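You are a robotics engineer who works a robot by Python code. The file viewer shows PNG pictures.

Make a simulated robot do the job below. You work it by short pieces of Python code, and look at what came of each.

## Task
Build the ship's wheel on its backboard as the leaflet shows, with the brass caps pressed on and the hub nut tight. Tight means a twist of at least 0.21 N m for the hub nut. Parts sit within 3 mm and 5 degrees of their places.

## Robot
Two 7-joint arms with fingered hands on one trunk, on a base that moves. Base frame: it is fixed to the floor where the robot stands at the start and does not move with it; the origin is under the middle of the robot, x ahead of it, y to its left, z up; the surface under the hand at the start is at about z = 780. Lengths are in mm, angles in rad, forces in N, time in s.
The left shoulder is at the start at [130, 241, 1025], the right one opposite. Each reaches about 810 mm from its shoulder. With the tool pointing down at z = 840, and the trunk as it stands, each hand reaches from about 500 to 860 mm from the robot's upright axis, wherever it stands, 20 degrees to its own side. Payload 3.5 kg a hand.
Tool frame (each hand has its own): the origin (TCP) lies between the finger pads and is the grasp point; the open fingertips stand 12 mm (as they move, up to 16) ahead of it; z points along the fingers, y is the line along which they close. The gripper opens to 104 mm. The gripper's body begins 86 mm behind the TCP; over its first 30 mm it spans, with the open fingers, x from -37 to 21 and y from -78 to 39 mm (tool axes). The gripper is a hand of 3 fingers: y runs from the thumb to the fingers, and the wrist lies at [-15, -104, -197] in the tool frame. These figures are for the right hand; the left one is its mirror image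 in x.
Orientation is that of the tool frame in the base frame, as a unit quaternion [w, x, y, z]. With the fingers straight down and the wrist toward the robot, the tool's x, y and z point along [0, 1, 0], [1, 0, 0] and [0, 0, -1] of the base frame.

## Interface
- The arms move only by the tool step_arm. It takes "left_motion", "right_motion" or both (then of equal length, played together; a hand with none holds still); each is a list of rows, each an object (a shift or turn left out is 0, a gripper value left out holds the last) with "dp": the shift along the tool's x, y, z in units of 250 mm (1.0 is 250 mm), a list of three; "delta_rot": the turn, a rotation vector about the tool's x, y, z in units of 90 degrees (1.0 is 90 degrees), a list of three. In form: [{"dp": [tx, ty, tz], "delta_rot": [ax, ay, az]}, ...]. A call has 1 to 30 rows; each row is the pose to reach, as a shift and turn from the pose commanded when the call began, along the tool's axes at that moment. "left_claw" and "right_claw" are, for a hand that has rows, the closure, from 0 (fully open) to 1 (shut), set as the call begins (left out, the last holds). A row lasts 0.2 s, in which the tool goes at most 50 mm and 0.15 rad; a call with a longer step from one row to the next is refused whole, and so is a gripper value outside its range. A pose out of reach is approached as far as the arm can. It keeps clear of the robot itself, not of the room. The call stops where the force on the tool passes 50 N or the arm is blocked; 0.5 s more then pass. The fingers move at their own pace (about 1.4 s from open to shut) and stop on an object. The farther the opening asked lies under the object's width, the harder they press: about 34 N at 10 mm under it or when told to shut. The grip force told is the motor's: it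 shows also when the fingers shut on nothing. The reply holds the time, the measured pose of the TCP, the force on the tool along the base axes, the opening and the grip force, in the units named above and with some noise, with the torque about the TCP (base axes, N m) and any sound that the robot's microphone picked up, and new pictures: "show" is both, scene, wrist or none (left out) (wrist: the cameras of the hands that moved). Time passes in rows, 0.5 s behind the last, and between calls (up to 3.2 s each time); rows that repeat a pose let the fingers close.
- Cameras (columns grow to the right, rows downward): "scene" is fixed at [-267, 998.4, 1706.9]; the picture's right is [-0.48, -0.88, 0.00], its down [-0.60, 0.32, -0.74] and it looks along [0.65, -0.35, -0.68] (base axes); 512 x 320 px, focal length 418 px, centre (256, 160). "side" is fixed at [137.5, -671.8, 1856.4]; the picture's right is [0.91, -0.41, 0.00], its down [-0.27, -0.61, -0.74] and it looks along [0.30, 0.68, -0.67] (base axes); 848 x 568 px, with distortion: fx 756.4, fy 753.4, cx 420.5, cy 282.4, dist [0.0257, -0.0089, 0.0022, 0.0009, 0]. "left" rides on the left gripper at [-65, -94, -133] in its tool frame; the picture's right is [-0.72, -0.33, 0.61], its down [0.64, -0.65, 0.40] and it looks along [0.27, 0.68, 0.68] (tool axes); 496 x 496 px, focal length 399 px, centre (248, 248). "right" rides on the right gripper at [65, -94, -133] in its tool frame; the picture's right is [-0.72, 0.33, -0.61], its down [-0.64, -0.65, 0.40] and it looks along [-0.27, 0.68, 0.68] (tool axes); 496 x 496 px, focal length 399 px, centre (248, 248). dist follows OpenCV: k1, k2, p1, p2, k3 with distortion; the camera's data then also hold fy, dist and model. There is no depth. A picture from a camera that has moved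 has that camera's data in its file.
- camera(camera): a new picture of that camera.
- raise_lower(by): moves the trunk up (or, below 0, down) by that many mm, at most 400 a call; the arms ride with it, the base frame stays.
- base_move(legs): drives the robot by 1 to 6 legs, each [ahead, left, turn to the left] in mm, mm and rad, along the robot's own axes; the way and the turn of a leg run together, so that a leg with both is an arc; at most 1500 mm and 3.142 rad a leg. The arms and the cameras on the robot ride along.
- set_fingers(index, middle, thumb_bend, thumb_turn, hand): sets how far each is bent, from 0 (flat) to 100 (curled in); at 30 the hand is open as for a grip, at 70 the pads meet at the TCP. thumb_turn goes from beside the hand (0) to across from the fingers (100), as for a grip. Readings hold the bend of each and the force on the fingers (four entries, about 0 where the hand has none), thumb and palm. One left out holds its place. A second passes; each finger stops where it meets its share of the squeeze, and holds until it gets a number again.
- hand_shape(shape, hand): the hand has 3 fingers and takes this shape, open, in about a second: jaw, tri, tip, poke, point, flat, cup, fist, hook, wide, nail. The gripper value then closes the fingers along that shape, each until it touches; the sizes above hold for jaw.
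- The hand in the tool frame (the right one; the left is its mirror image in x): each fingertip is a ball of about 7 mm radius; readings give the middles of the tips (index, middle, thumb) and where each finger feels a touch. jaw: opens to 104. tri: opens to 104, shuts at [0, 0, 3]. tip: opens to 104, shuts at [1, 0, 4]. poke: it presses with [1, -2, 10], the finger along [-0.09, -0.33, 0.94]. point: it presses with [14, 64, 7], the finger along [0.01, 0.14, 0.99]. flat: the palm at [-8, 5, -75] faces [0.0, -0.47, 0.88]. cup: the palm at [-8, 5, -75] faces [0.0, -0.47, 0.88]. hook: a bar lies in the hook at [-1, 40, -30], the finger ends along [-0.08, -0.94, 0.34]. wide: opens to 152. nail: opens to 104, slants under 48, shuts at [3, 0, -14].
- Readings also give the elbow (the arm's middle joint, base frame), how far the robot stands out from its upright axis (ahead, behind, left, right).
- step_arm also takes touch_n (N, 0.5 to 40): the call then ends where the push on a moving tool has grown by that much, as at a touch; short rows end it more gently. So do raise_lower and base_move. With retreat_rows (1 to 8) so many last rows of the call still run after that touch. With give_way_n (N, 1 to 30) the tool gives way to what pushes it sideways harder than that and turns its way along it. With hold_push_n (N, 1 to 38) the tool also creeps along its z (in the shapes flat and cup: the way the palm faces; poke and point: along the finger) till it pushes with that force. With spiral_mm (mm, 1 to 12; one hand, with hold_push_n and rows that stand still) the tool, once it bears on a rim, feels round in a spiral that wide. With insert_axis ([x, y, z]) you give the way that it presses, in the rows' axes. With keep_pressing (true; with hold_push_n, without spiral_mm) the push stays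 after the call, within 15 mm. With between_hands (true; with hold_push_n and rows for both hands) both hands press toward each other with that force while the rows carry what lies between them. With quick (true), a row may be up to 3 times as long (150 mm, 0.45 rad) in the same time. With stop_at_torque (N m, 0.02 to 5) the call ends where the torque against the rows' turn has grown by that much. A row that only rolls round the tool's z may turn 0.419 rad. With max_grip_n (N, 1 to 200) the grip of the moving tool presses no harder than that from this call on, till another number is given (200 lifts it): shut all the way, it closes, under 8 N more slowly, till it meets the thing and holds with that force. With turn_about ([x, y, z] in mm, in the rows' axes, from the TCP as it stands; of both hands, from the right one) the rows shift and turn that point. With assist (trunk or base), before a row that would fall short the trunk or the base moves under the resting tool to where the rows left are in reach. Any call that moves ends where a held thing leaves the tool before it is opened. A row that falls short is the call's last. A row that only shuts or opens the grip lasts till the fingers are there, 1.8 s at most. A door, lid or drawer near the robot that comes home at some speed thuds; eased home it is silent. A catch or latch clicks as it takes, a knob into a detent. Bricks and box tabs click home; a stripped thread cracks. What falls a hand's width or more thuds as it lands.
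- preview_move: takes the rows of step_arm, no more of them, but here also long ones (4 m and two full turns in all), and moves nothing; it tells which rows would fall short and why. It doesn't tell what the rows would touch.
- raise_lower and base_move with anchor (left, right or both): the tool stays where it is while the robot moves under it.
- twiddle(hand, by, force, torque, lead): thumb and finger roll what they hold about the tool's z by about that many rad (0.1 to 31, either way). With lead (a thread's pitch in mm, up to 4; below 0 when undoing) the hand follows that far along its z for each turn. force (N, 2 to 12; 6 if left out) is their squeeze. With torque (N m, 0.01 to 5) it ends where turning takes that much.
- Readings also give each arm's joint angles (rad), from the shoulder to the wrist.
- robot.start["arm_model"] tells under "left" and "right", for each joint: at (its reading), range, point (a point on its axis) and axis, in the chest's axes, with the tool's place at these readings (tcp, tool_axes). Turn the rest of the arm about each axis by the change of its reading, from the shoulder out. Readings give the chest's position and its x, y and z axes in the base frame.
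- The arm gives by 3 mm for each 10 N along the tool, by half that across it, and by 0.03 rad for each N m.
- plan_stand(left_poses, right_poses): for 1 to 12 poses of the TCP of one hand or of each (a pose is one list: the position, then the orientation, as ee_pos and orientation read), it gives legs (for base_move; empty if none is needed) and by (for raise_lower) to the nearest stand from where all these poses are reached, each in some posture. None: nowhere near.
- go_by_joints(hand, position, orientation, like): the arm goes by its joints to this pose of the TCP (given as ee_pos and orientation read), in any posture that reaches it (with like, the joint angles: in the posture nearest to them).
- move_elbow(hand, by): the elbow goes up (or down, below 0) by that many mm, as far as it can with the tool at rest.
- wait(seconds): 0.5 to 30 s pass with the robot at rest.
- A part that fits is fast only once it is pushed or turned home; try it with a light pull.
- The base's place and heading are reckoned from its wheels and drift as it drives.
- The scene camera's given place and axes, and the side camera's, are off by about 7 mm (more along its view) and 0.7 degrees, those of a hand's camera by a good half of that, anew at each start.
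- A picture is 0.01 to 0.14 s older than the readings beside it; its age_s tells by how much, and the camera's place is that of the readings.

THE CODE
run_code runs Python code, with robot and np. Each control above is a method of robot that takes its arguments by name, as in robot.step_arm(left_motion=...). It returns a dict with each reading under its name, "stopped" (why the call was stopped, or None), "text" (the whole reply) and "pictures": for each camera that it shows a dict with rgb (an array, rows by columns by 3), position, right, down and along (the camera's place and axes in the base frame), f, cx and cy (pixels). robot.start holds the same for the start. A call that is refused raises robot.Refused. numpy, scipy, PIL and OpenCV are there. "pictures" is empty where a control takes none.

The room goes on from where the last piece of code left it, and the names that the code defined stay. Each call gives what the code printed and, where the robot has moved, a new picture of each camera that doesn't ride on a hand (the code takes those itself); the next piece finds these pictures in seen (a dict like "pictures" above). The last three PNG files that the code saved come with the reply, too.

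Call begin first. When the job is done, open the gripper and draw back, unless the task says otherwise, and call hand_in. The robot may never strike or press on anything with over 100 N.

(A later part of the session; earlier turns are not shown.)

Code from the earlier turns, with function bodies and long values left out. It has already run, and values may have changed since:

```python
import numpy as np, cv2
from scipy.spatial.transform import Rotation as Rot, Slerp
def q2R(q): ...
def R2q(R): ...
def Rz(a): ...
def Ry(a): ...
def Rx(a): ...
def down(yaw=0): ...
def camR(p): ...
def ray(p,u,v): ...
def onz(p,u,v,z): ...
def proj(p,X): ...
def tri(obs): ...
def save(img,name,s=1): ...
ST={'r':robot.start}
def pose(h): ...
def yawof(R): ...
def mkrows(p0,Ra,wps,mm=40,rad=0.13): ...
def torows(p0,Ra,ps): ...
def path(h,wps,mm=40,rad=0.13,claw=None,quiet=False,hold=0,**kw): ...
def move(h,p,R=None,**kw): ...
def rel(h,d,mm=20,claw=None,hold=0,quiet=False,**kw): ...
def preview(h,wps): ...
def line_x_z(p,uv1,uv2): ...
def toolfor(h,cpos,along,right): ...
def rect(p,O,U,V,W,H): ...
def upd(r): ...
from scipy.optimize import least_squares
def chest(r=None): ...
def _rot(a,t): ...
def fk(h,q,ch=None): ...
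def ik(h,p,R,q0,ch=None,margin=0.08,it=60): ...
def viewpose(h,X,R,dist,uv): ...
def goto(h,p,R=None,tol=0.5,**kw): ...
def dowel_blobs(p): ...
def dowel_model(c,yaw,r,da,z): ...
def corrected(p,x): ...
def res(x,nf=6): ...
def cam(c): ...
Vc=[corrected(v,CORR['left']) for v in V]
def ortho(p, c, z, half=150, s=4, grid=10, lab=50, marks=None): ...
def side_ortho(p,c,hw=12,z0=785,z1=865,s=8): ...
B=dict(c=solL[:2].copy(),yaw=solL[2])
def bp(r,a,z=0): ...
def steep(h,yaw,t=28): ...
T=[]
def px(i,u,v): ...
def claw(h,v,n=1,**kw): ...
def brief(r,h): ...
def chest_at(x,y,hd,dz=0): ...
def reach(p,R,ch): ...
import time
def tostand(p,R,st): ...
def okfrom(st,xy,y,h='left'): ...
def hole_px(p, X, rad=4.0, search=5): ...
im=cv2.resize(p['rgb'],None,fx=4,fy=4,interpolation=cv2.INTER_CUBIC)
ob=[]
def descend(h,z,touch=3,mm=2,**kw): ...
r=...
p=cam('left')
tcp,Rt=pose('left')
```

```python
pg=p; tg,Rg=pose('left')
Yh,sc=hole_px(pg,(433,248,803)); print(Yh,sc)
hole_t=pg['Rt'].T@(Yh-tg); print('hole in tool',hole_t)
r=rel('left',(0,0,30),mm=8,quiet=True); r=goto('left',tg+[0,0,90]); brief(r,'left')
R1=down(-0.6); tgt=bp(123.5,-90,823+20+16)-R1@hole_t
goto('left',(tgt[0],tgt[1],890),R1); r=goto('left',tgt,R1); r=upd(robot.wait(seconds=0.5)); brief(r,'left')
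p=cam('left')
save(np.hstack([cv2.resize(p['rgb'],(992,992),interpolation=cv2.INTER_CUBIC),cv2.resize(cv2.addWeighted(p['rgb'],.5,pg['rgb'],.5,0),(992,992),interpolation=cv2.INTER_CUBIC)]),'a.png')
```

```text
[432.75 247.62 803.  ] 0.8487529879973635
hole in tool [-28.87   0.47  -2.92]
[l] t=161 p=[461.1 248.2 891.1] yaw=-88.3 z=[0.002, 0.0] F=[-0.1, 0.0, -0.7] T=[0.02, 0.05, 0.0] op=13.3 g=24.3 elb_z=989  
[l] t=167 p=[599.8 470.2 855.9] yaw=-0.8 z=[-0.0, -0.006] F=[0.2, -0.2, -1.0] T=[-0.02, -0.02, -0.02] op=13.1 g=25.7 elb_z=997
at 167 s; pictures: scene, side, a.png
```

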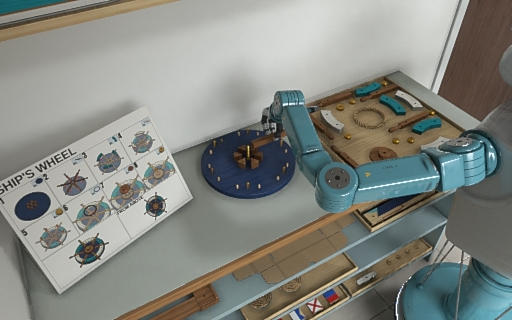

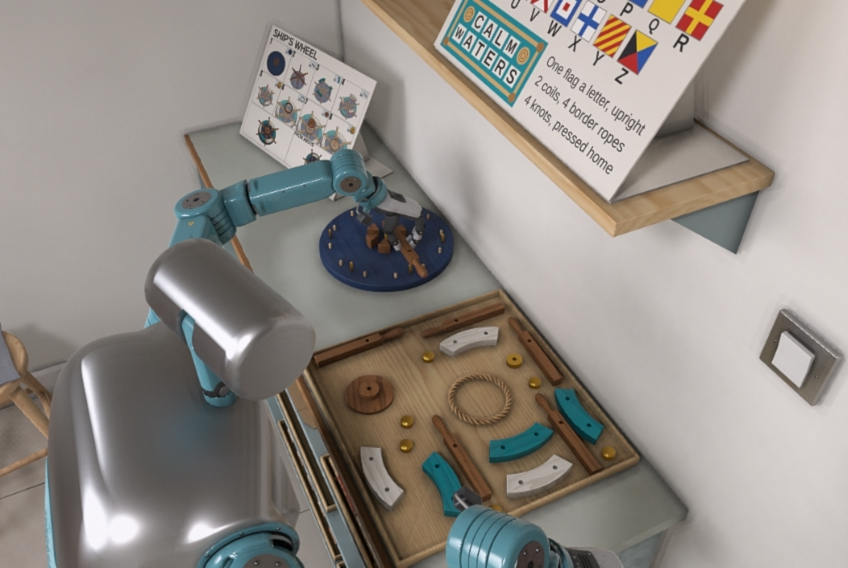

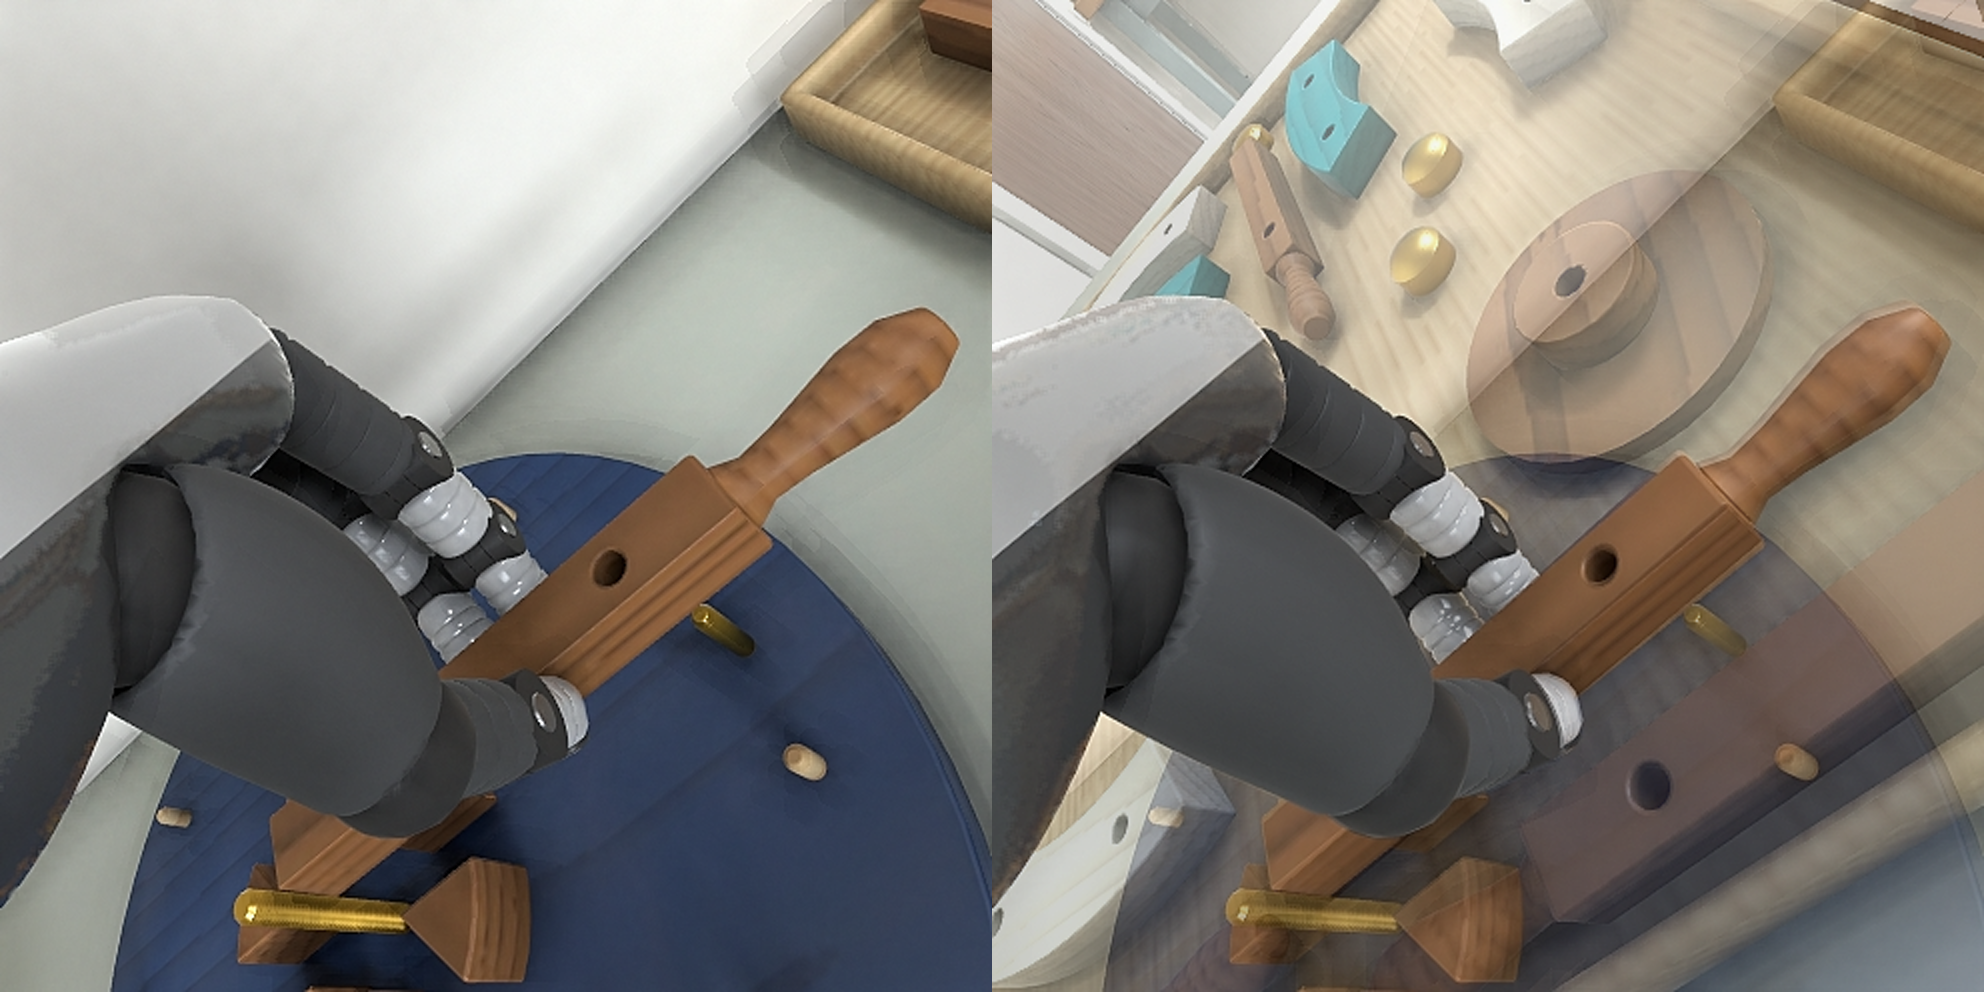

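```python
lib4=r'''
from scipy.spatial import ConvexHull
from scipy import ndimage as ndi
def sample(img,uv):
    sh=uv.shape[:-1]; m=uv.reshape(-1,1,2).astype(np.float32)
    out=[cv2.remap(img,m[i:i+30000,:,0],m[i:i+30000,:,1],cv2.INTER_LINEAR,borderMode=cv2.BORDER_REPLICATE) for i in range(0,len(m),30000)]
    out=np.concatenate(out); return out.reshape(*sh,-1)
def handmask(p,h='left'):
    im=cv2.GaussianBlur(p['rgb'],(0,0),0.8).astype(int)
    zone=np.zeros((496,496),np.uint8); cv2.fillPoly(zone,[np.array([(0,160),(85,140),(130,142),(225,195),(285,275),(300,330),(330,400),(360,495),(280,495),(160,430),(55,365),(0,450)])],1)
    if h=='right': zone=zone[:,::-1]
    g=(np.abs(im[...,0]-im[...,2])<14)&(np.abs(im[...,1]-im[...,0])<7)&(zone>0)
    g=ndi.binary_opening(g,iterations=2); g=ndi.binary_closing(g,iterations=3)
    return ndi.binary_dilation(g,iterations=3)
class Solid:
    def __init__(s,V,crease=50):
        s.V=np.array(V,float); H=ConvexHull(s.V); s.eq=H.equations; E=[]
        for i,(sx,nb) in enumerate(zip(H.simplices,H.neighbors)):
            for k,j in enumerate(nb):
                if j>i:
                    c=s.eq[i,:3]@s.eq[j,:3]
                    if c<0.99999: a,b=np.delete(sx,k); E.append((a,b,i,j,c<np.cos(np.radians(crease))))
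        s.E=np.array(E,int); s.pl=np.unique(s.eq.round(5),axis=0)
    def edges(s,cam,step=1.5,creases=True):
        f=(s.eq[:,:3]@cam+s.eq[:,3])>0; E=s.E
        sel=(f[E[:,2]]!=f[E[:,3]])|(creases&(E[:,4]>0)&f[E[:,2]]&f[E[:,3]])
        P=[];D=[]
        for a,b in E[sel,:2]:
            A,B_=s.V[a],s.V[b]; L=np.linalg.norm(B_-A); n=max(1,int(round(L/step)))
            t=(np.arange(n)+.5)/n; P.append(A+t[:,None]*(B_-A)); D.append(np.tile((B_-A)/L,(n,1)))
        return np.vstack(P),np.vstack(D)
    def hides(s,cam,P,grow=0.0):
        n=s.pl[:,:3]; a=n@cam+s.pl[:,3]-grow; b=P@n.T+s.pl[:,3]-grow; den=a-b
        with np.errstate(all='ignore'): t=a/den
        tin=np.where(den>0,t,-np.inf).max(1); tout=np.where(den<0,t,np.inf).min(1)
        return (tin<tout)&(tin<1-0.6/np.linalg.norm(P-cam,axis=1))&(tout>0)
def ring(c,r,z,n=24,a0=0,a1=360,end=False):
    a=np.radians(np.linspace(a0,a1,n,endpoint=end)); return np.stack([c[0]+r*np.cos(a),c[1]+r*np.sin(a),np.full(n,z)],1)
def pol(r,a,z=0): return np.array([r*np.cos(np.radians(a)),r*np.sin(np.radians(a)),z])
def peg(c,r,z0,z1,ch=1.0,chh=1.5): return Solid(np.vstack([ring(c,r,z0,16),ring(c,r,z1-chh,16),ring(c,r-ch,z1,16)]),crease=170)
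def box(x0,x1,y0,y1,z0,z1): return Solid([(x,y,z) for x in(x0,x1) for y in(y0,y1) for z in(z0,z1)])
def T4(x):
    T=np.eye(4); T[:3,:3]=Rz(x[3])@Ry(x[4] if len(x)>4 else 0)@Rx(x[5] if len(x)>5 else 0); T[:3,3]=x[:3]; return T
def ap(T,P): return np.asarray(P)@T[:3,:3].T+T[:3,3]
def inv(T): return np.linalg.inv(T)
class Model:
    def __init__(s,solids,curves=(),occl=(),step=1.5,creases=True): s.solids=solids; s.curves=curves; s.occl=list(occl); s.step=step; s.creases=creases
    def points(s,p,T,others=()):
        cam=ap(inv(T),p['position']); Ps=[];Ds=[]; alls=s.solids+s.occl
        for so in s.solids:
            P,D=so.edges(cam,s.step,s.creases); ok=np.ones(len(P),bool)
            for o in alls:
                if o is not so: ok&=~o.hides(cam,P,0.3)
            Ps.append(P[ok]);Ds.append(D[ok])
        for C in s.curves:
            if callable(C):
                C=C(cam)
                if C is None or len(C)<2: continue
            D=np.gradient(C,axis=0); D/=np.linalg.norm(D,axis=1)[:,None]; ok=np.ones(len(C),bool)
            for o in alls: ok&=~o.hides(cam,C+[0,0,0.01])
            Ps.append(C[ok]);Ds.append(D[ok])
        P=np.vstack(Ps);D=np.vstack(Ds); W=ap(T,P); ok=((W-p['position'])@p['along'])>20
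        uv=proj(p,W); ok&=(uv>5).all(1)&(uv<490).all(1)
        if 'mask' not in p: p['mask']=handmask(p,p.get('hand','left'))
        ij=np.clip(np.round(uv).astype(int),0,495); ok&=~p['mask'][ij[:,1],ij[:,0]]
        for m2,T2 in others:
            c2=ap(inv(T2),p['position']); W2=ap(inv(T2),W)
            for o in m2.solids+m2.occl: ok&=~o.hides(c2,W2,1.5)
        return P[ok],D[ok]
def measure(p,W,Dw,L):
    if 'f32' not in p: p['f32']=np.sqrt(cv2.GaussianBlur(p['rgb'].astype(np.float32),(0,0),0.6)+10)*12 if False else cv2.GaussianBlur(p['rgb'].astype(np.float32),(0,0),0.6)
    uv=proj(p,W); t=proj(p,W+0.3*Dw)-uv; t/=np.linalg.norm(t,axis=1)[:,None]+1e-9; n=np.stack([-t[:,1],t[:,0]],1)
    s_=np.arange(-L-1,L+1.01,0.25)
    pr=sum(sample(p['f32'],uv[:,None]+s_[None,:,None]*n[:,None]+k*t[:,None]) for k in(-0.8,0,0.8))/3
    df=pr[:,6:]-pr[:,:-6]; g=np.sqrt((df**2).sum(2)+4*(df[...,0]-df[...,2])**2); sm=s_[3:-3]
    g=g/np.sqrt(pr[:,3:-3].mean(2)+30)*10
    pk=np.zeros_like(g,bool); pk[:,1:-1]=(g[:,1:-1]>=g[:,:-2])&(g[:,1:-1]>=g[:,2:])
    sc=np.where(pk,np.sqrt(g)*np.exp(-0.5*(sm/(0.8*L))**2),0); k=sc.argmax(1); i=np.arange(len(k))
    gg=g[i,k]*(sc[i,k]>0)
    return uv+n*sm[k][:,None],n,np.clip((gg-8)/30,0,1)
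def fit(p,model,x0,free=(0,1,3),others=(),Ls=(7,5,3,2,2),prior=None):
    x=np.array(list(x0)+[0]*(6-len(x0)),float); free=list(free); xin=x.copy()
    for L in Ls:
        T=T4(x); P,D=model.points(p,T,others); tg,n,w=measure(p,ap(T,P),D@T[:3,:3].T,L)
        def res(y):
            z=x.copy(); z[free]=y; r=((proj(p,ap(T4(z),P))-tg)*n).sum(1)*w
            if prior is not None: r=np.r_[r,(y-xin[free])/np.array(prior)]
            return r
        sol=least_squares(res,x[free],loss='cauchy',f_scale=max(0.5,L/4)); x[free]=sol.x
    r=res(sol.x)[:len(w)]/np.maximum(w,1e-6); good=(w>0.3)&(np.abs(r)<1.0)
    return x,dict(n=len(w),good=round(float(good.mean()),2),rms=round(float(np.sqrt((r[good]**2).mean())),2))
def overlay(p,items,s=2,crop=None):
    im=cv2.resize(p['rgb'],None,fx=s,fy=s,interpolation=cv2.INTER_CUBIC); cols=[(0,255,0),(255,0,255),(0,255,255),(255,255,0)]
    for k,(m,x) in enumerate(items):
        T=T4(x); P,D=m.points(p,T,[(m2,T4(x2)) for j,(m2,x2) in enumerate(items) if j!=k])
        for u in (proj(p,ap(T,P))+.5)*s-.5: cv2.circle(im,(int(round(u[0]*8)),int(round(u[1]*8))),5,cols[k%4],-1,cv2.LINE_AA,3)
    if crop: im=im[int(crop[1]*s):int(crop[3]*s),int(crop[0]*s):int(crop[2]*s)]
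    return im
def mkboard(R=144,Rp=123.5,hp=24.5,hd=10.5,hb=56,Rw=44,sw=8.7,hw=23,pins=True,dowels=True,wedges=True):
    so=[peg((0,0),4,0,hb)]
    for k in range(6):
        if pins: so.append(peg(pol(Rp,30+60*k),3,0,hp))
        if dowels: so+=[peg(pol(Rp,60*k+s_*15),3,0,hd) for s_ in(-1,1)]
        if wedges:
            da=30-np.degrees(np.arcsin(sw/Rw))
            so.append(Solid(np.vstack([np.vstack([ring((0,0),Rw,z,7,60*k-da,60*k+da,True),pol(2*sw,60*k,z)]) for z in(0,hw)])))
    def edge(cam):
        C=ring((0,0),R,0,240); nn=C/R; return C
    return Model(so,[edge],step=1.5)
def mkspoke(w=16.5,h=16,x0=-103.5,x1=26.5,rh=3.7):
    hd=Solid([(x,r*np.cos(a),-h/2+r*np.sin(a)) for x,r in((x1,6.5),(x1+35,8.8),(x1+47,6)) for a in np.arange(8)*np.pi/4])
    return Model([box(x0,x1,-w/2,w/2,-h,0)],[ring((0,0),rh,0,36)],occl=[hd],step=1.2)
'''
open('lib4.py','w').write(lib4); exec(lib4)
MB=mkboard(); MS=mkspoke()
xb0=[B['c'][0],B['c'][1],798.3,B['yaw']]
t0=time.time()
xs=[]
for v in Vc:
    x,inf=fit(v,MB,xb0,free=(0,1,2,3)); xs.append(x); print(x[:4],inf)
print(time.time()-t0)
save(np.hstack([overlay(Vc[i],[(MB,xs[i])],3,(200,40,496,440)) for i in (0,6)]),'a.png')
```

```text
[593.82 564.63 797.67   2.48] {'n': 1314, 'good': 0.66, 'rms': 0.44}
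[593.27 564.23 798.54   2.6 ] {'n': 1342, 'good': 0.7, 'rms': 0.43}
[593.72 564.29 797.53   2.54] {'n': 1407, 'good': 0.76, 'rms': 0.43}
[594.47 563.84 798.25   2.49] {'n': 1340, 'good': 0.72, 'rms': 0.42}
[594.06 564.69 797.75   2.49] {'n': 1381, 'good': 0.76, 'rms': 0.5}
[594.25 564.79 798.61   2.59] {'n': 1381, 'good': 0.76, 'rms': 0.48}
[594.33 564.48 798.48   2.51] {'n': 1350, 'good': 0.73, 'rms': 0.46}
[595.14 563.79 798.1    2.45] {'n': 1466, 'good': 0.76, 'rms': 0.47}
[594.12 564.28 798.21   2.54] {'n': 1340, 'good': 0.74, 'rms': 0.52}
12.712175846099854
at 167 s; pictures: a.png
```

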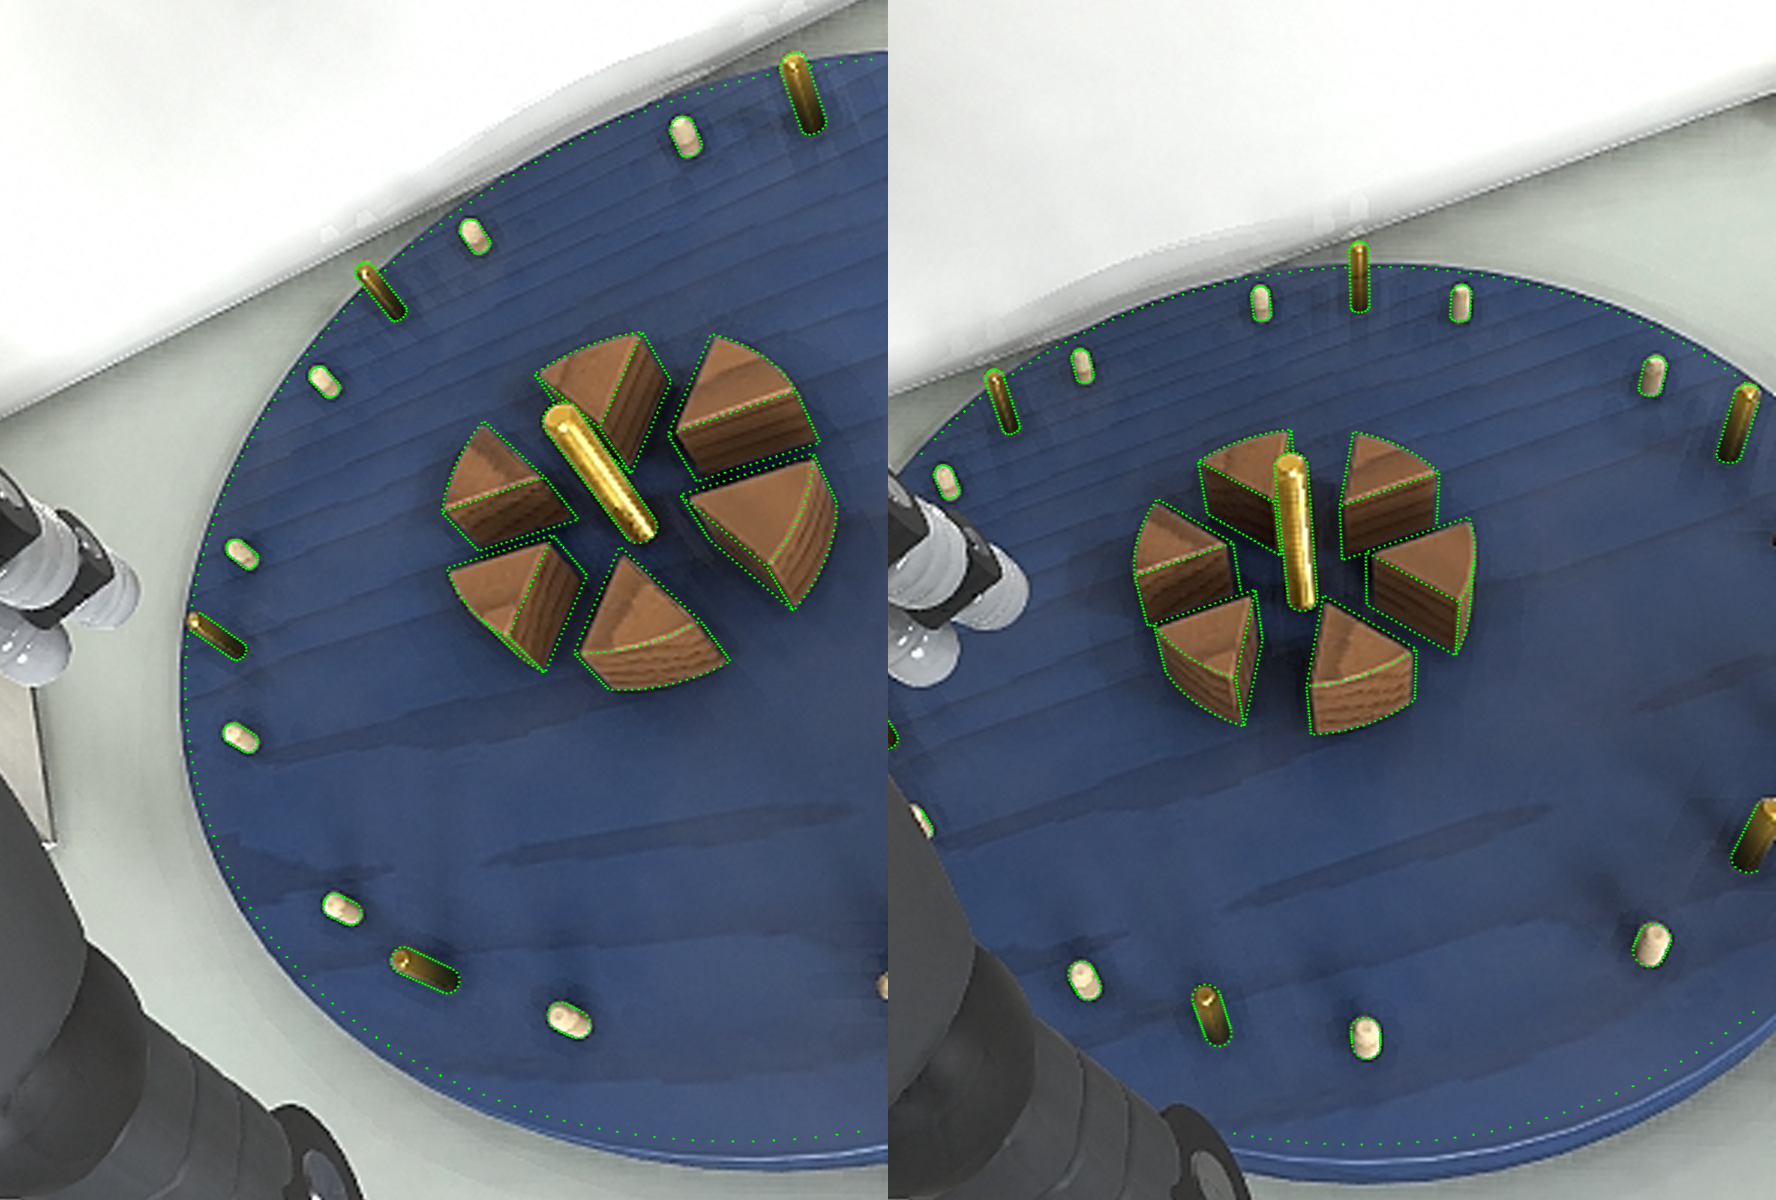

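```python
def cost(p,m,x,L=2.5):
    T=T4(x); P,D=m.points(p,T); W=ap(T,P); tg,n,w=measure(p,W,D@T[:3,:3].T,L); r=((proj(p,W)-tg)*n).sum(1)
    return np.sum(w*np.exp(-r**2/(2*0.7**2)))/len(w)
dims=dict(R=146,Rp=123.5,hp=24.5,hd=10.5,hb=56,Rw=44,sw=9.3,hw=22.5)
for key,vals in [('R',np.arange(145,148.1,.5)),('sw',np.arange(8.8,10.3,.25)),('hw',np.arange(21,24.1,.5)),('Rw',np.arange(43,45.1,.5)),('hp',np.arange(23,26.1,.5)),('hd',np.arange(9,12.1,.5)),('hb',np.arange(54.5,57.6,.5))]:
    cs=[]
    for v_ in vals:
        m=mkboard(**{**dims,key:v_}); cs.append(np.mean([cost(Vc[i],m,xs[i]) for i in (0,1,5,6,8)]))
    dims[key]=float(vals[np.argmax(cs)]); print(key,dims[key],np.round(cs,3).tolist())
MB=mkboard(**dims)
xs=[fit(v,MB,x,free=(0,1,2,3),Ls=(2,2))[0] for v,x in zip(Vc,xs)]; print(np.mean(xs,0),np.std(xs,0))
def held_guess(p,xt):  # xt: 4x4 part in tool
    Tt=np.eye(4);Tt[:3,:3]=p['Rt'];Tt[:3,3]=p['tcp']; T=Tt@xt; e=Rot.from_matrix(T[:3,:3]).as_euler('ZYX',degrees=True); return np.r_[T[:3,3],e]
def intool(p,x):
    Tt=np.eye(4);Tt[:3,:3]=p['Rt'];Tt[:3,3]=p['tcp']; return inv(Tt)@T4(x)
xg,inf=fit(pg,MS,[432.75,247.6,803,184.8]); print(xg,inf)
x0=held_guess(p,intool(pg,xg)); xs_,inf=fit(p,MS,x0); print(x0,xs_,inf)
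x6,inf=fit(p,MS,xs_,free=range(6),Ls=(3,2,2)); print(x6,inf)
xb,inf=fit(p,MB,xb0,others=[(MS,T4(xs_))]); print(xb,inf)
save(overlay(p,[(MS,xs_),(MB,xb)],4,(60,200,440,496)),'a.png')
```

```text
R 146.5 [0.78, 0.793, 0.809, 0.826, 0.824, 0.804, 0.787]
sw 9.55 [0.715, 0.78, 0.826, 0.836, 0.798, 0.731]
hw 22.5 [0.787, 0.815, 0.835, 0.836, 0.819, 0.793, 0.773]
Rw 44.0 [0.744, 0.787, 0.836, 0.822, 0.753]
hp 24.5 [0.83, 0.833, 0.835, 0.836, 0.833, 0.828, 0.823]
hd 11.0 [0.813, 0.82, 0.829, 0.836, 0.837, 0.832, 0.821]
hb 55.5 [0.835, 0.836, 0.837, 0.837, 0.835, 0.834, 0.833]
[594.05 564.3  798.08   2.51   0.     0.  ] [0.51 0.34 0.41 0.05 0.   0.  ]
[433.07 247.8  803.   185.01   0.     0.  ] {'n': 274, 'good': 0.68, 'rms': 0.38}
[599.61 441.67 858.99 -87.58  -0.38   0.04] [598.59 441.82 858.99 -88.37  -0.38   0.04] {'n': 266, 'good': 0.65, 'rms': 0.45}
[596.77 441.31 861.33 -89.93  -2.37  -3.78] {'n': 267, 'good': 0.85, 'rms': 0.48}
[594.38 561.97 798.3    2.26   0.     0.  ] {'n': 377, 'good': 0.69, 'rms': 0.5}
at 167 s; pictures: a.png
```

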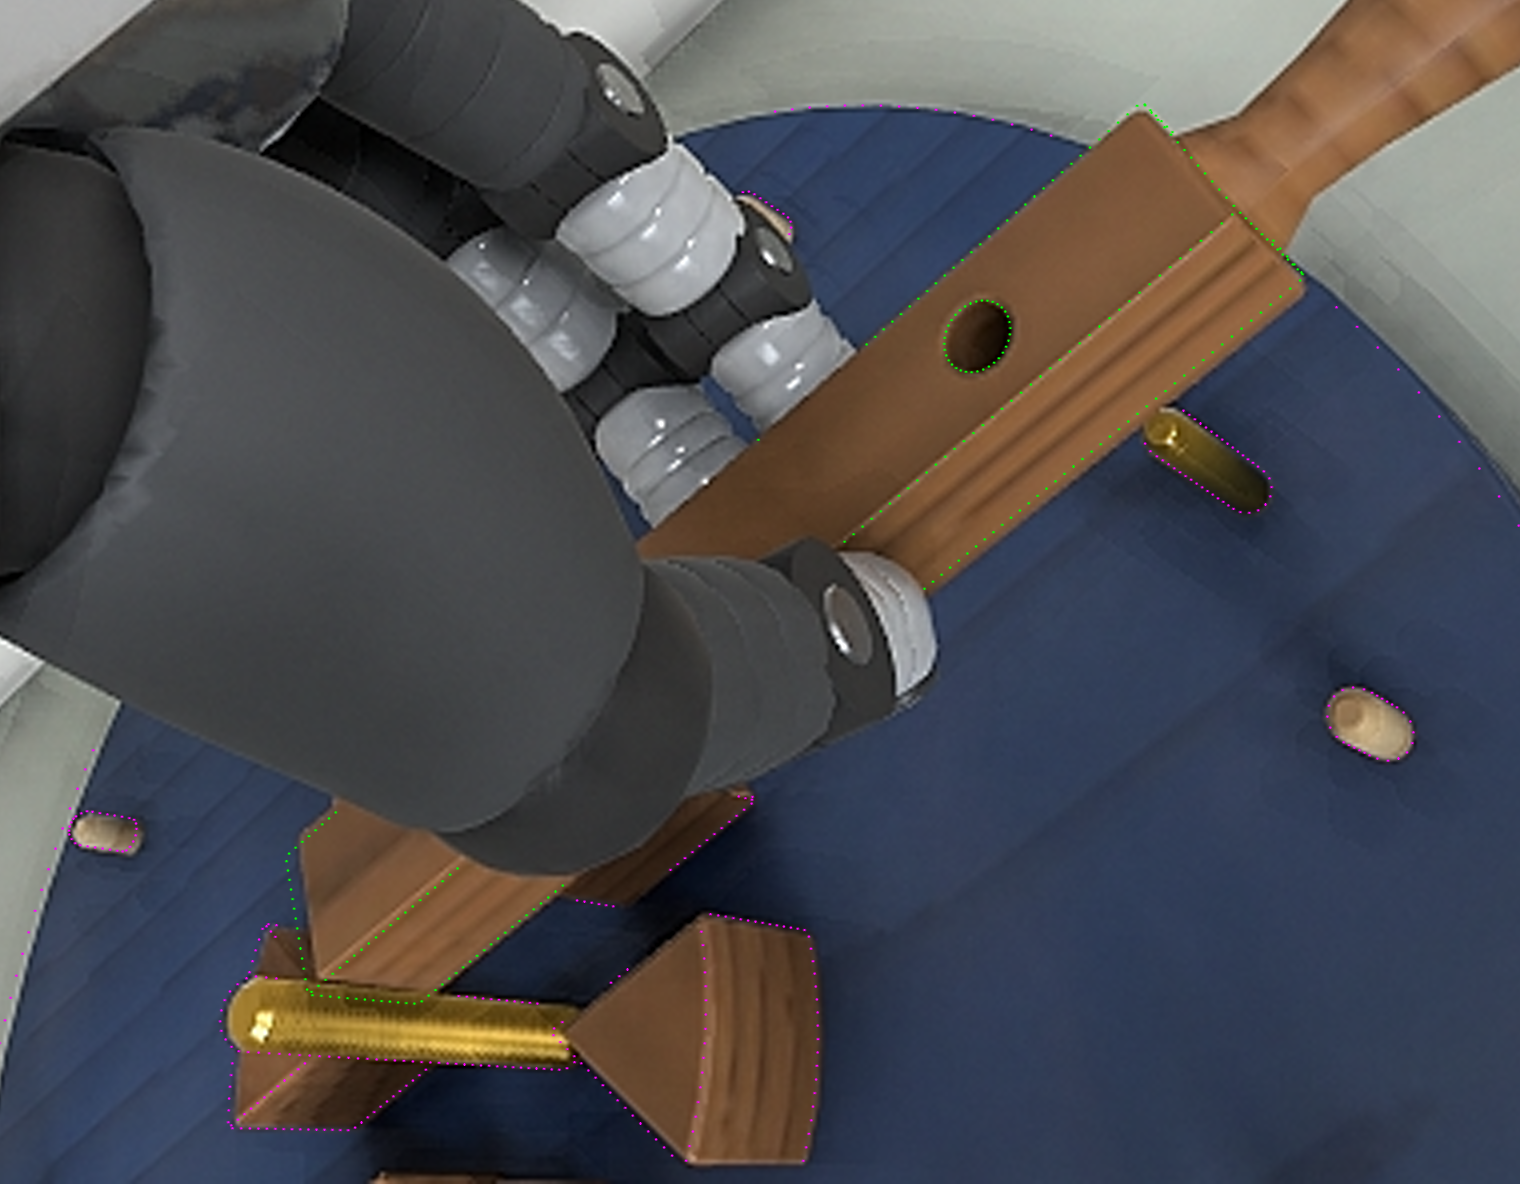

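```python
sv=[(o[0],[433,247.5,803,181.7]) for o in ob]+[(pg,xg[:4]),(T[1],[433.7,246.7,803,181.7]),(T[0],[727.5,164,803,90]),(T[2],[490,3,803,92])]
sv+=[(o[0],[444.5,287,803,1.7]) for o in ob[:2]]
sd=dict(w=16.5,h=17,x0=-102.5,x1=26.3,rh=3.7)
sv=[(v,fit(v,mkspoke(**sd),x)[0]) for v,x in sv]
for rep in range(2):
  for key,vals in [('h',np.arange(15.5,19.6,.5)),('w',np.arange(16,18.6,.5)),('x0',np.arange(-104,-99.9,.5)),('x1',np.arange(25,27.6,.5)),('rh',np.arange(3.2,4.3,.2))]:
    cs=[]
    for v_ in vals:
        m=mkspoke(**{**sd,key:v_}); cs.append(np.mean([cost(v,m,fit(v,m,x,Ls=(2,))[0]) for v,x in sv]))
    sd[key]=float(vals[np.argmax(cs)]); 
    if rep: print(key,sd[key],np.round(cs,3).tolist())
MS=mkspoke(**sd)
for v,x in sv: 
    a,i1=fit(v,MS,x); b,i2=fit(v,MS,a,free=range(6),Ls=(3,2,2)); print(a[:4],i1['good'],b,i2['good'])
xs_,inf=fit(p,MS,xs_); print(xs_,inf)
x6,inf=fit(p,MS,xs_,free=range(6),Ls=(4,3,2,2)); print(x6,inf)
for fr in [(0,1,2,3),range(6)]:
    xb,inf=fit(p,MB,xb0,free=fr,others=[(MS,T4(xs_))]); print(xb,inf)
```

```text
h 17.5 [0.64, 0.69, 0.743, 0.782, 0.785, 0.743, 0.686, 0.624, 0.602]
w 17.0 [0.596, 0.685, 0.785, 0.739, 0.636, 0.504]
x0 -102.5 [0.777, 0.781, 0.783, 0.785, 0.781, 0.776, 0.774, 0.773, 0.771]
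x1 26.0 [0.772, 0.772, 0.785, 0.779, 0.762, 0.738]
rh 3.6000000000000005 [0.742, 0.766, 0.785, 0.784, 0.763, 0.737]
[433.15 248.65 803.   181.97] 0.95 [433.17 248.75 803.03 181.97  -0.19   1.12] 0.96
[432.98 246.98 803.   181.84] 0.96 [432.93 247.14 803.06 181.36  -0.82   1.38] 0.98
[431.73 247.47 803.   182.08] 0.91 [431.66 247.89 803.97 181.89  -0.51   0.66] 0.9
[432.55 246.96 803.   182.01] 0.87 [432.   247.55 804.48 181.91  -0.23   0.6 ] 0.84
[433.38 248.31 803.   181.98] 0.99 [433.42 248.79 803.72 182.56   1.06   1.2 ] 0.98
[432.66 247.73 803.   184.97] 0.93 [432.68 247.64 802.94 184.87  -0.19  -0.76] 0.95
[434.27 246.51 803.   182.06] 0.91 [434.2  246.57 802.83 181.91   1.17  -6.75] 0.98
[727.7  164.17 803.    89.99] 0.95 [723.81 164.7  811.8   91.    -2.13  -1.08] 0.99
[490.65   3.   803.    92.82] 0.97 [488.34   3.84 808.19  93.3   -1.01  -1.37] 0.97
[444.16 287.49 803.     2.1 ] 0.94 [443.87 287.73 803.88   2.11  -0.12   0.06] 0.95
[444.11 286.09 803.     1.97] 0.94 [443.71 286.96 804.29   1.86   0.24  -1.11] 0.96
[598.43 441.65 858.99 -88.9   -0.38   0.04] {'n': 270, 'good': 0.74, 'rms': 0.34}
[599.47 441.77 857.96 -88.92  -0.33  -2.09] {'n': 265, 'good': 0.91, 'rms': 0.3}
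[594.68 562.36 796.75   2.4    0.     0.  ] {'n': 376, 'good': 0.87, 'rms': 0.4}
[594.64 562.23 796.89   2.35  -0.04  -0.22] {'n': 374, 'good': 0.87, 'rms': 0.36}
at 167 s; pictures: none, as the robot has not moved
```

```python
XB=np.array([594.2,564.0,798.1,2.5,0,0])
PLACED=[]   # (model, pose in board frame)
def to6(T): return np.r_[T[:3,3],Rot.from_matrix(T[:3,:3]).as_euler('ZYX',degrees=True)]
def placed_items(xb): return [(m,T4(xb)@T4(x)) for m,x in PLACED]
def look(h,model,xt,Ls=(7,5,3,2,2),pfree=range(6),pprior=(9,9,.4,9,.4,.8),bfree=(0,1,2,3)):
    upd(robot.wait(seconds=0.5)); p=cam(h); p['hand']=h
    x0=held_guess(p,xt)
    x,i1=fit(p,model,x0,free=(0,1,3),Ls=Ls[:3]); x,i1=fit(p,model,x,free=pfree,Ls=Ls[2:],prior=pprior)
    oth=[(model,T4(x))]+placed_items(XB)
    xb,i2=fit(p,MB,XB,free=(0,1,3),others=oth,Ls=(8,6,4)); xb,i2=fit(p,MB,xb,free=bfree,others=oth,Ls=(3,2,2))
    relp=to6(inv(T4(xb))@T4(x))
    return dict(p=p,x=x,xb=xb,rel=relp,xt=intool(p,x),i1=i1,i2=i2)
def wrap(a): return (a+180)%360-180
def err(L,goal,ref):
    # goal: 6-pose of part in board frame; ref: point in part frame that must match
    Tn=T4(L['x']); Tg=T4(L['xb'])@T4(goal)
    return ap(Tg,ref)-ap(Tn,ref), wrap(to6(Tg)[3]-L['x'][3]), ap(Tn,ref)
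def nudge(h,d,dyaw=0,about=None,hold=1,mm=10,**kw):
    p0,Ra=pose(h); about=p0 if about is None else about
    p1=about+Rz(dyaw)@(p0-about)+d
    return move(h,p1,Rz(dyaw)@Ra,mm=mm,rad=0.06,quiet=True,hold=hold,**kw)
def servo(h,model,xt,goal,ref,n=5,tol=0.35,atol=0.3,**kw):
    for i in range(n):
        L=look(h,model,xt,**kw); d,da,c=err(L,goal,ref)
        print(' err',d,round(da,2),'tilt',L['x'][4:],L['i1'],L['i2'],'board',L['xb'][:4])
        if L['i1']['good']<0.5 or L['i2']['good']<0.5: print('bad fit'); L['ok']=False; return L
        xt=L['xt']
        if np.hypot(*d[:2])<tol and abs(da)<atol and abs(d[2])<1.2: L['ok']=True; return L
        if i==n-1: break
        r=nudge(h,d,da,c)
    L['ok']=np.hypot(*d[:2])<0.8 and abs(da)<0.6; return L
def spoke_goal(a,z): return np.r_[pol(123.5,a,z+17.5),a,0,0]
REFS=np.array([0,0,-17.5])
L=servo('left',MS,intool(p,x6),spoke_goal(-90,24.5+3),REFS)
save(overlay(L['p'],[(MS,L['x']),(MB,L['xb'])],3,(60,200,440,496)),'a.png')
```

```text
err [  1.13  -2.61 -16.22] 1.47 tilt [-0.32 -2.04] {'n': 265, 'good': 0.91, 'rms': 0.32} {'n': 381, 'good': 0.89, 'rms': 0.42} board [594.7  562.37 796.75   2.39]
 err [-0.65 -2.02 -0.23] -0.24 tilt [-0.32 -2.22] {'n': 254, 'good': 0.91, 'rms': 0.34} {'n': 390, 'good': 0.83, 'rms': 0.47} board [595.08 562.22 796.92   2.49]
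 err [ 0.16 -0.85 -0.01] 0.2 tilt [-0.34 -2.23] {'n': 255, 'good': 0.89, 'rms': 0.33} {'n': 381, 'good': 0.82, 'rms': 0.49} board [594.62 562.36 795.71   2.45]
 err [ 0.93 -0.13  0.98] 0.45 tilt [0.09 0.1 ] {'n': 257, 'good': 0.9, 'rms': 0.33} {'n': 380, 'good': 0.81, 'rms': 0.41} board [595.04 563.46 797.1    2.37]
 err [ 0.72  0.65 -1.27] 0.28 tilt [-0.02  0.06] {'n': 254, 'good': 0.9, 'rms': 0.35} {'n': 374, 'good': 0.84, 'rms': 0.49} board [593.53 562.82 797.16   2.38]
at 173 s; pictures: scene, side, a.png
```

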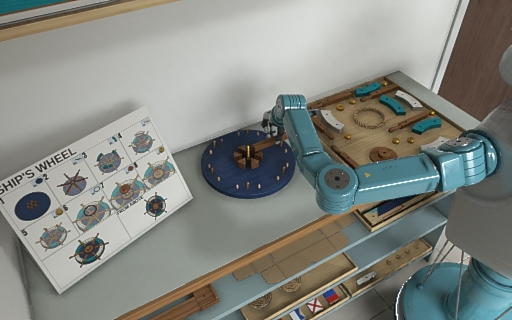

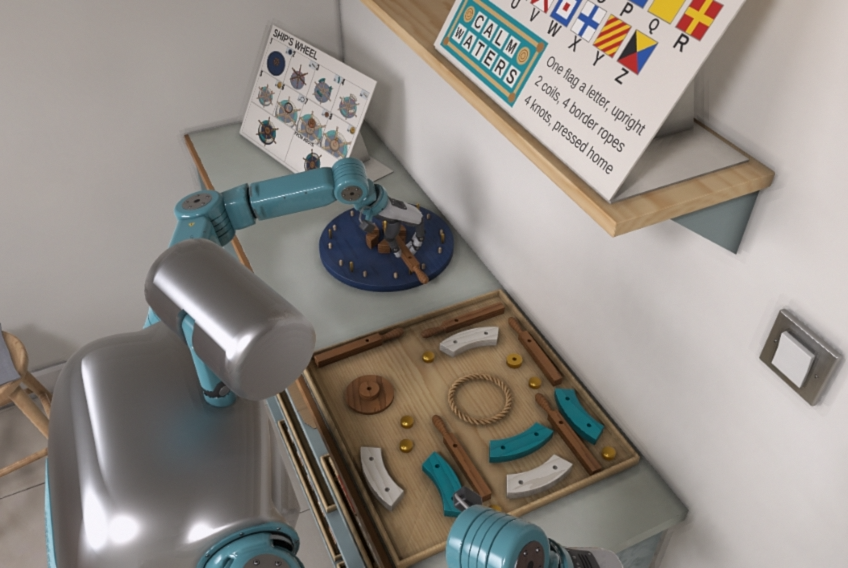

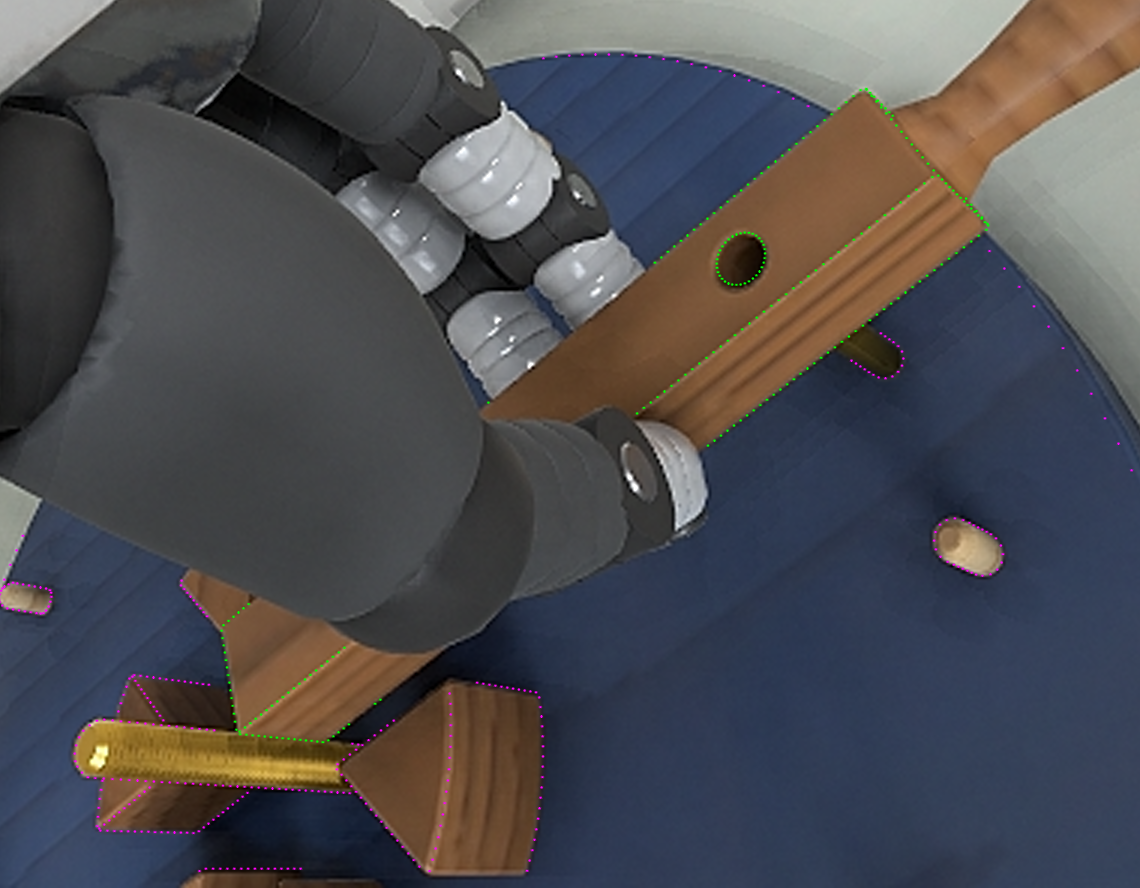

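```python
d,da,c=err(L,spoke_goal(-90,24.5+2),REFS); nudge('left',d*[0.7,0.7,0.7],da*0.7,c)
L=look('left',MS,L['xt']); print(err(L,spoke_goal(-90,24.5),REFS)[:2],L['x'],pose('left')[0])
r=rel('left',(0,0,-14),mm=1,touch_n=3)
L=look('left',MS,L['xt']); print(err(L,spoke_goal(-90,0),REFS)[:2],L['x'],L['i1'],ST['r']['left_mean force'])
save(overlay(L['p'],[(MS,L['x']),(MB,L['xb'])],2,(60,200,440,496)),'a.png')
```

```text
(array([ 0.33,  0.38, -2.65]), np.float64(-0.23972711934504787)) [599.23 437.84 841.47 -87.38  -0.02   0.04] [599.4 467.7 840.1]
[l] t=177 p=[599.4 467.7 826. ] yaw=1.5 z=[-0.001, -0.004] F=[-0.2, 0.4, 1.2] T=[0.01, -0.01, -0.04] op=12.2 g=25.0 elb_z=994  
(array([ -0.1 ,   0.24, -13.45]), np.float64(-0.6504148947939257)) [599.39 438.78 828.4  -86.89   0.76   0.77] {'n': 273, 'good': 0.76, 'rms': 0.33} [0.31, 0.08, -0.11]
at 177 s; pictures: scene, side, a.png
```

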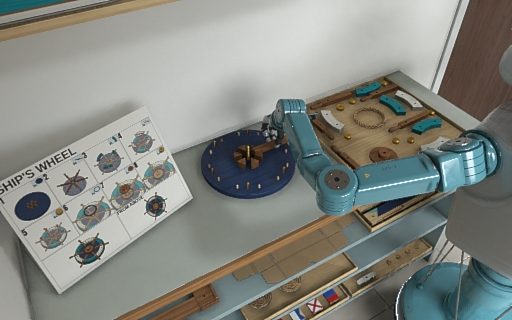

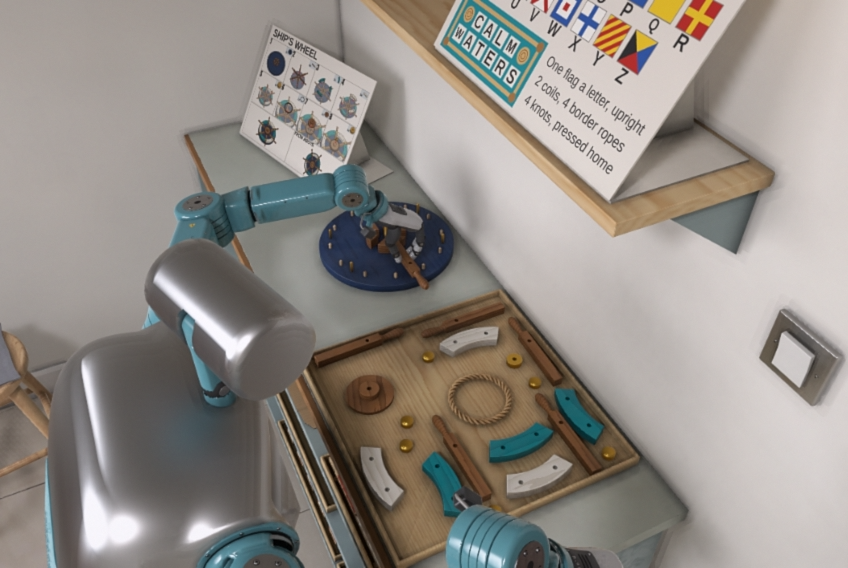

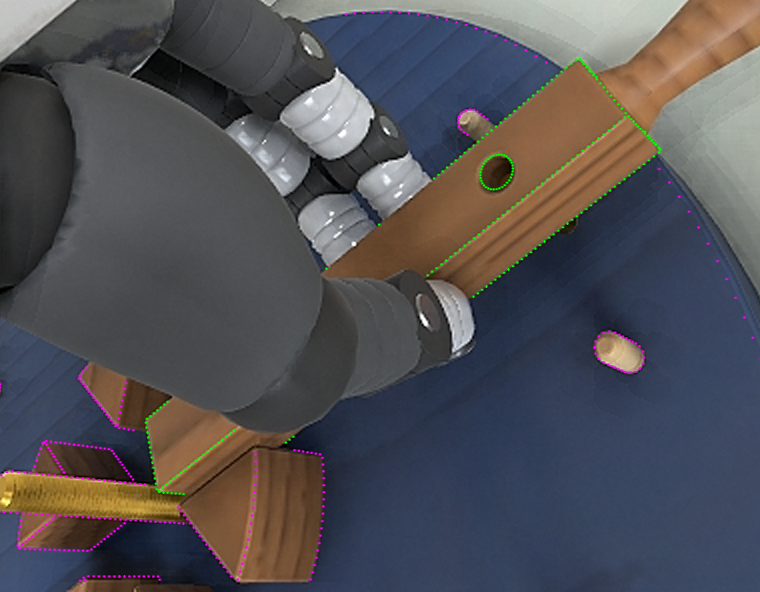

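```python
r=rel('left',(0,0,-18),mm=1,touch_n=6)
L=look('left',MS,L['xt']); print(err(L,spoke_goal(-90,0),REFS)[:2],L['x'],L['i1'],ST['r']['left_mean force'],ST['r']['left_finger forces'])
save(overlay(L['p'],[(MS,L['x']),(MB,L['xb'])],2,(60,200,440,496)),'a.png')
```

```text
[l] t=181 p=[600.2 466.6 812.4] yaw=1.5 z=[0.001, -0.004] F=[0.3, 1.1, 0.6] T=[0.0, 0.01, -0.02] op=12.2 g=25.4 elb_z=988 STOP:stopped in row 18 (left hand): the force on the tool changed by as much as was asked; the commanded pose now l 
(array([-0.08,  0.98, -0.67]), np.float64(-0.5277108124248855)) [600.35 437.06 814.61 -87.1    0.01   0.1 ] {'n': 266, 'good': 0.72, 'rms': 0.31} [-0.49, 0.82, 0.73] [13.2, 10.8, 0.0, 0.1, 24.2, 0.0]
at 182 s; pictures: scene, side, a.png
```

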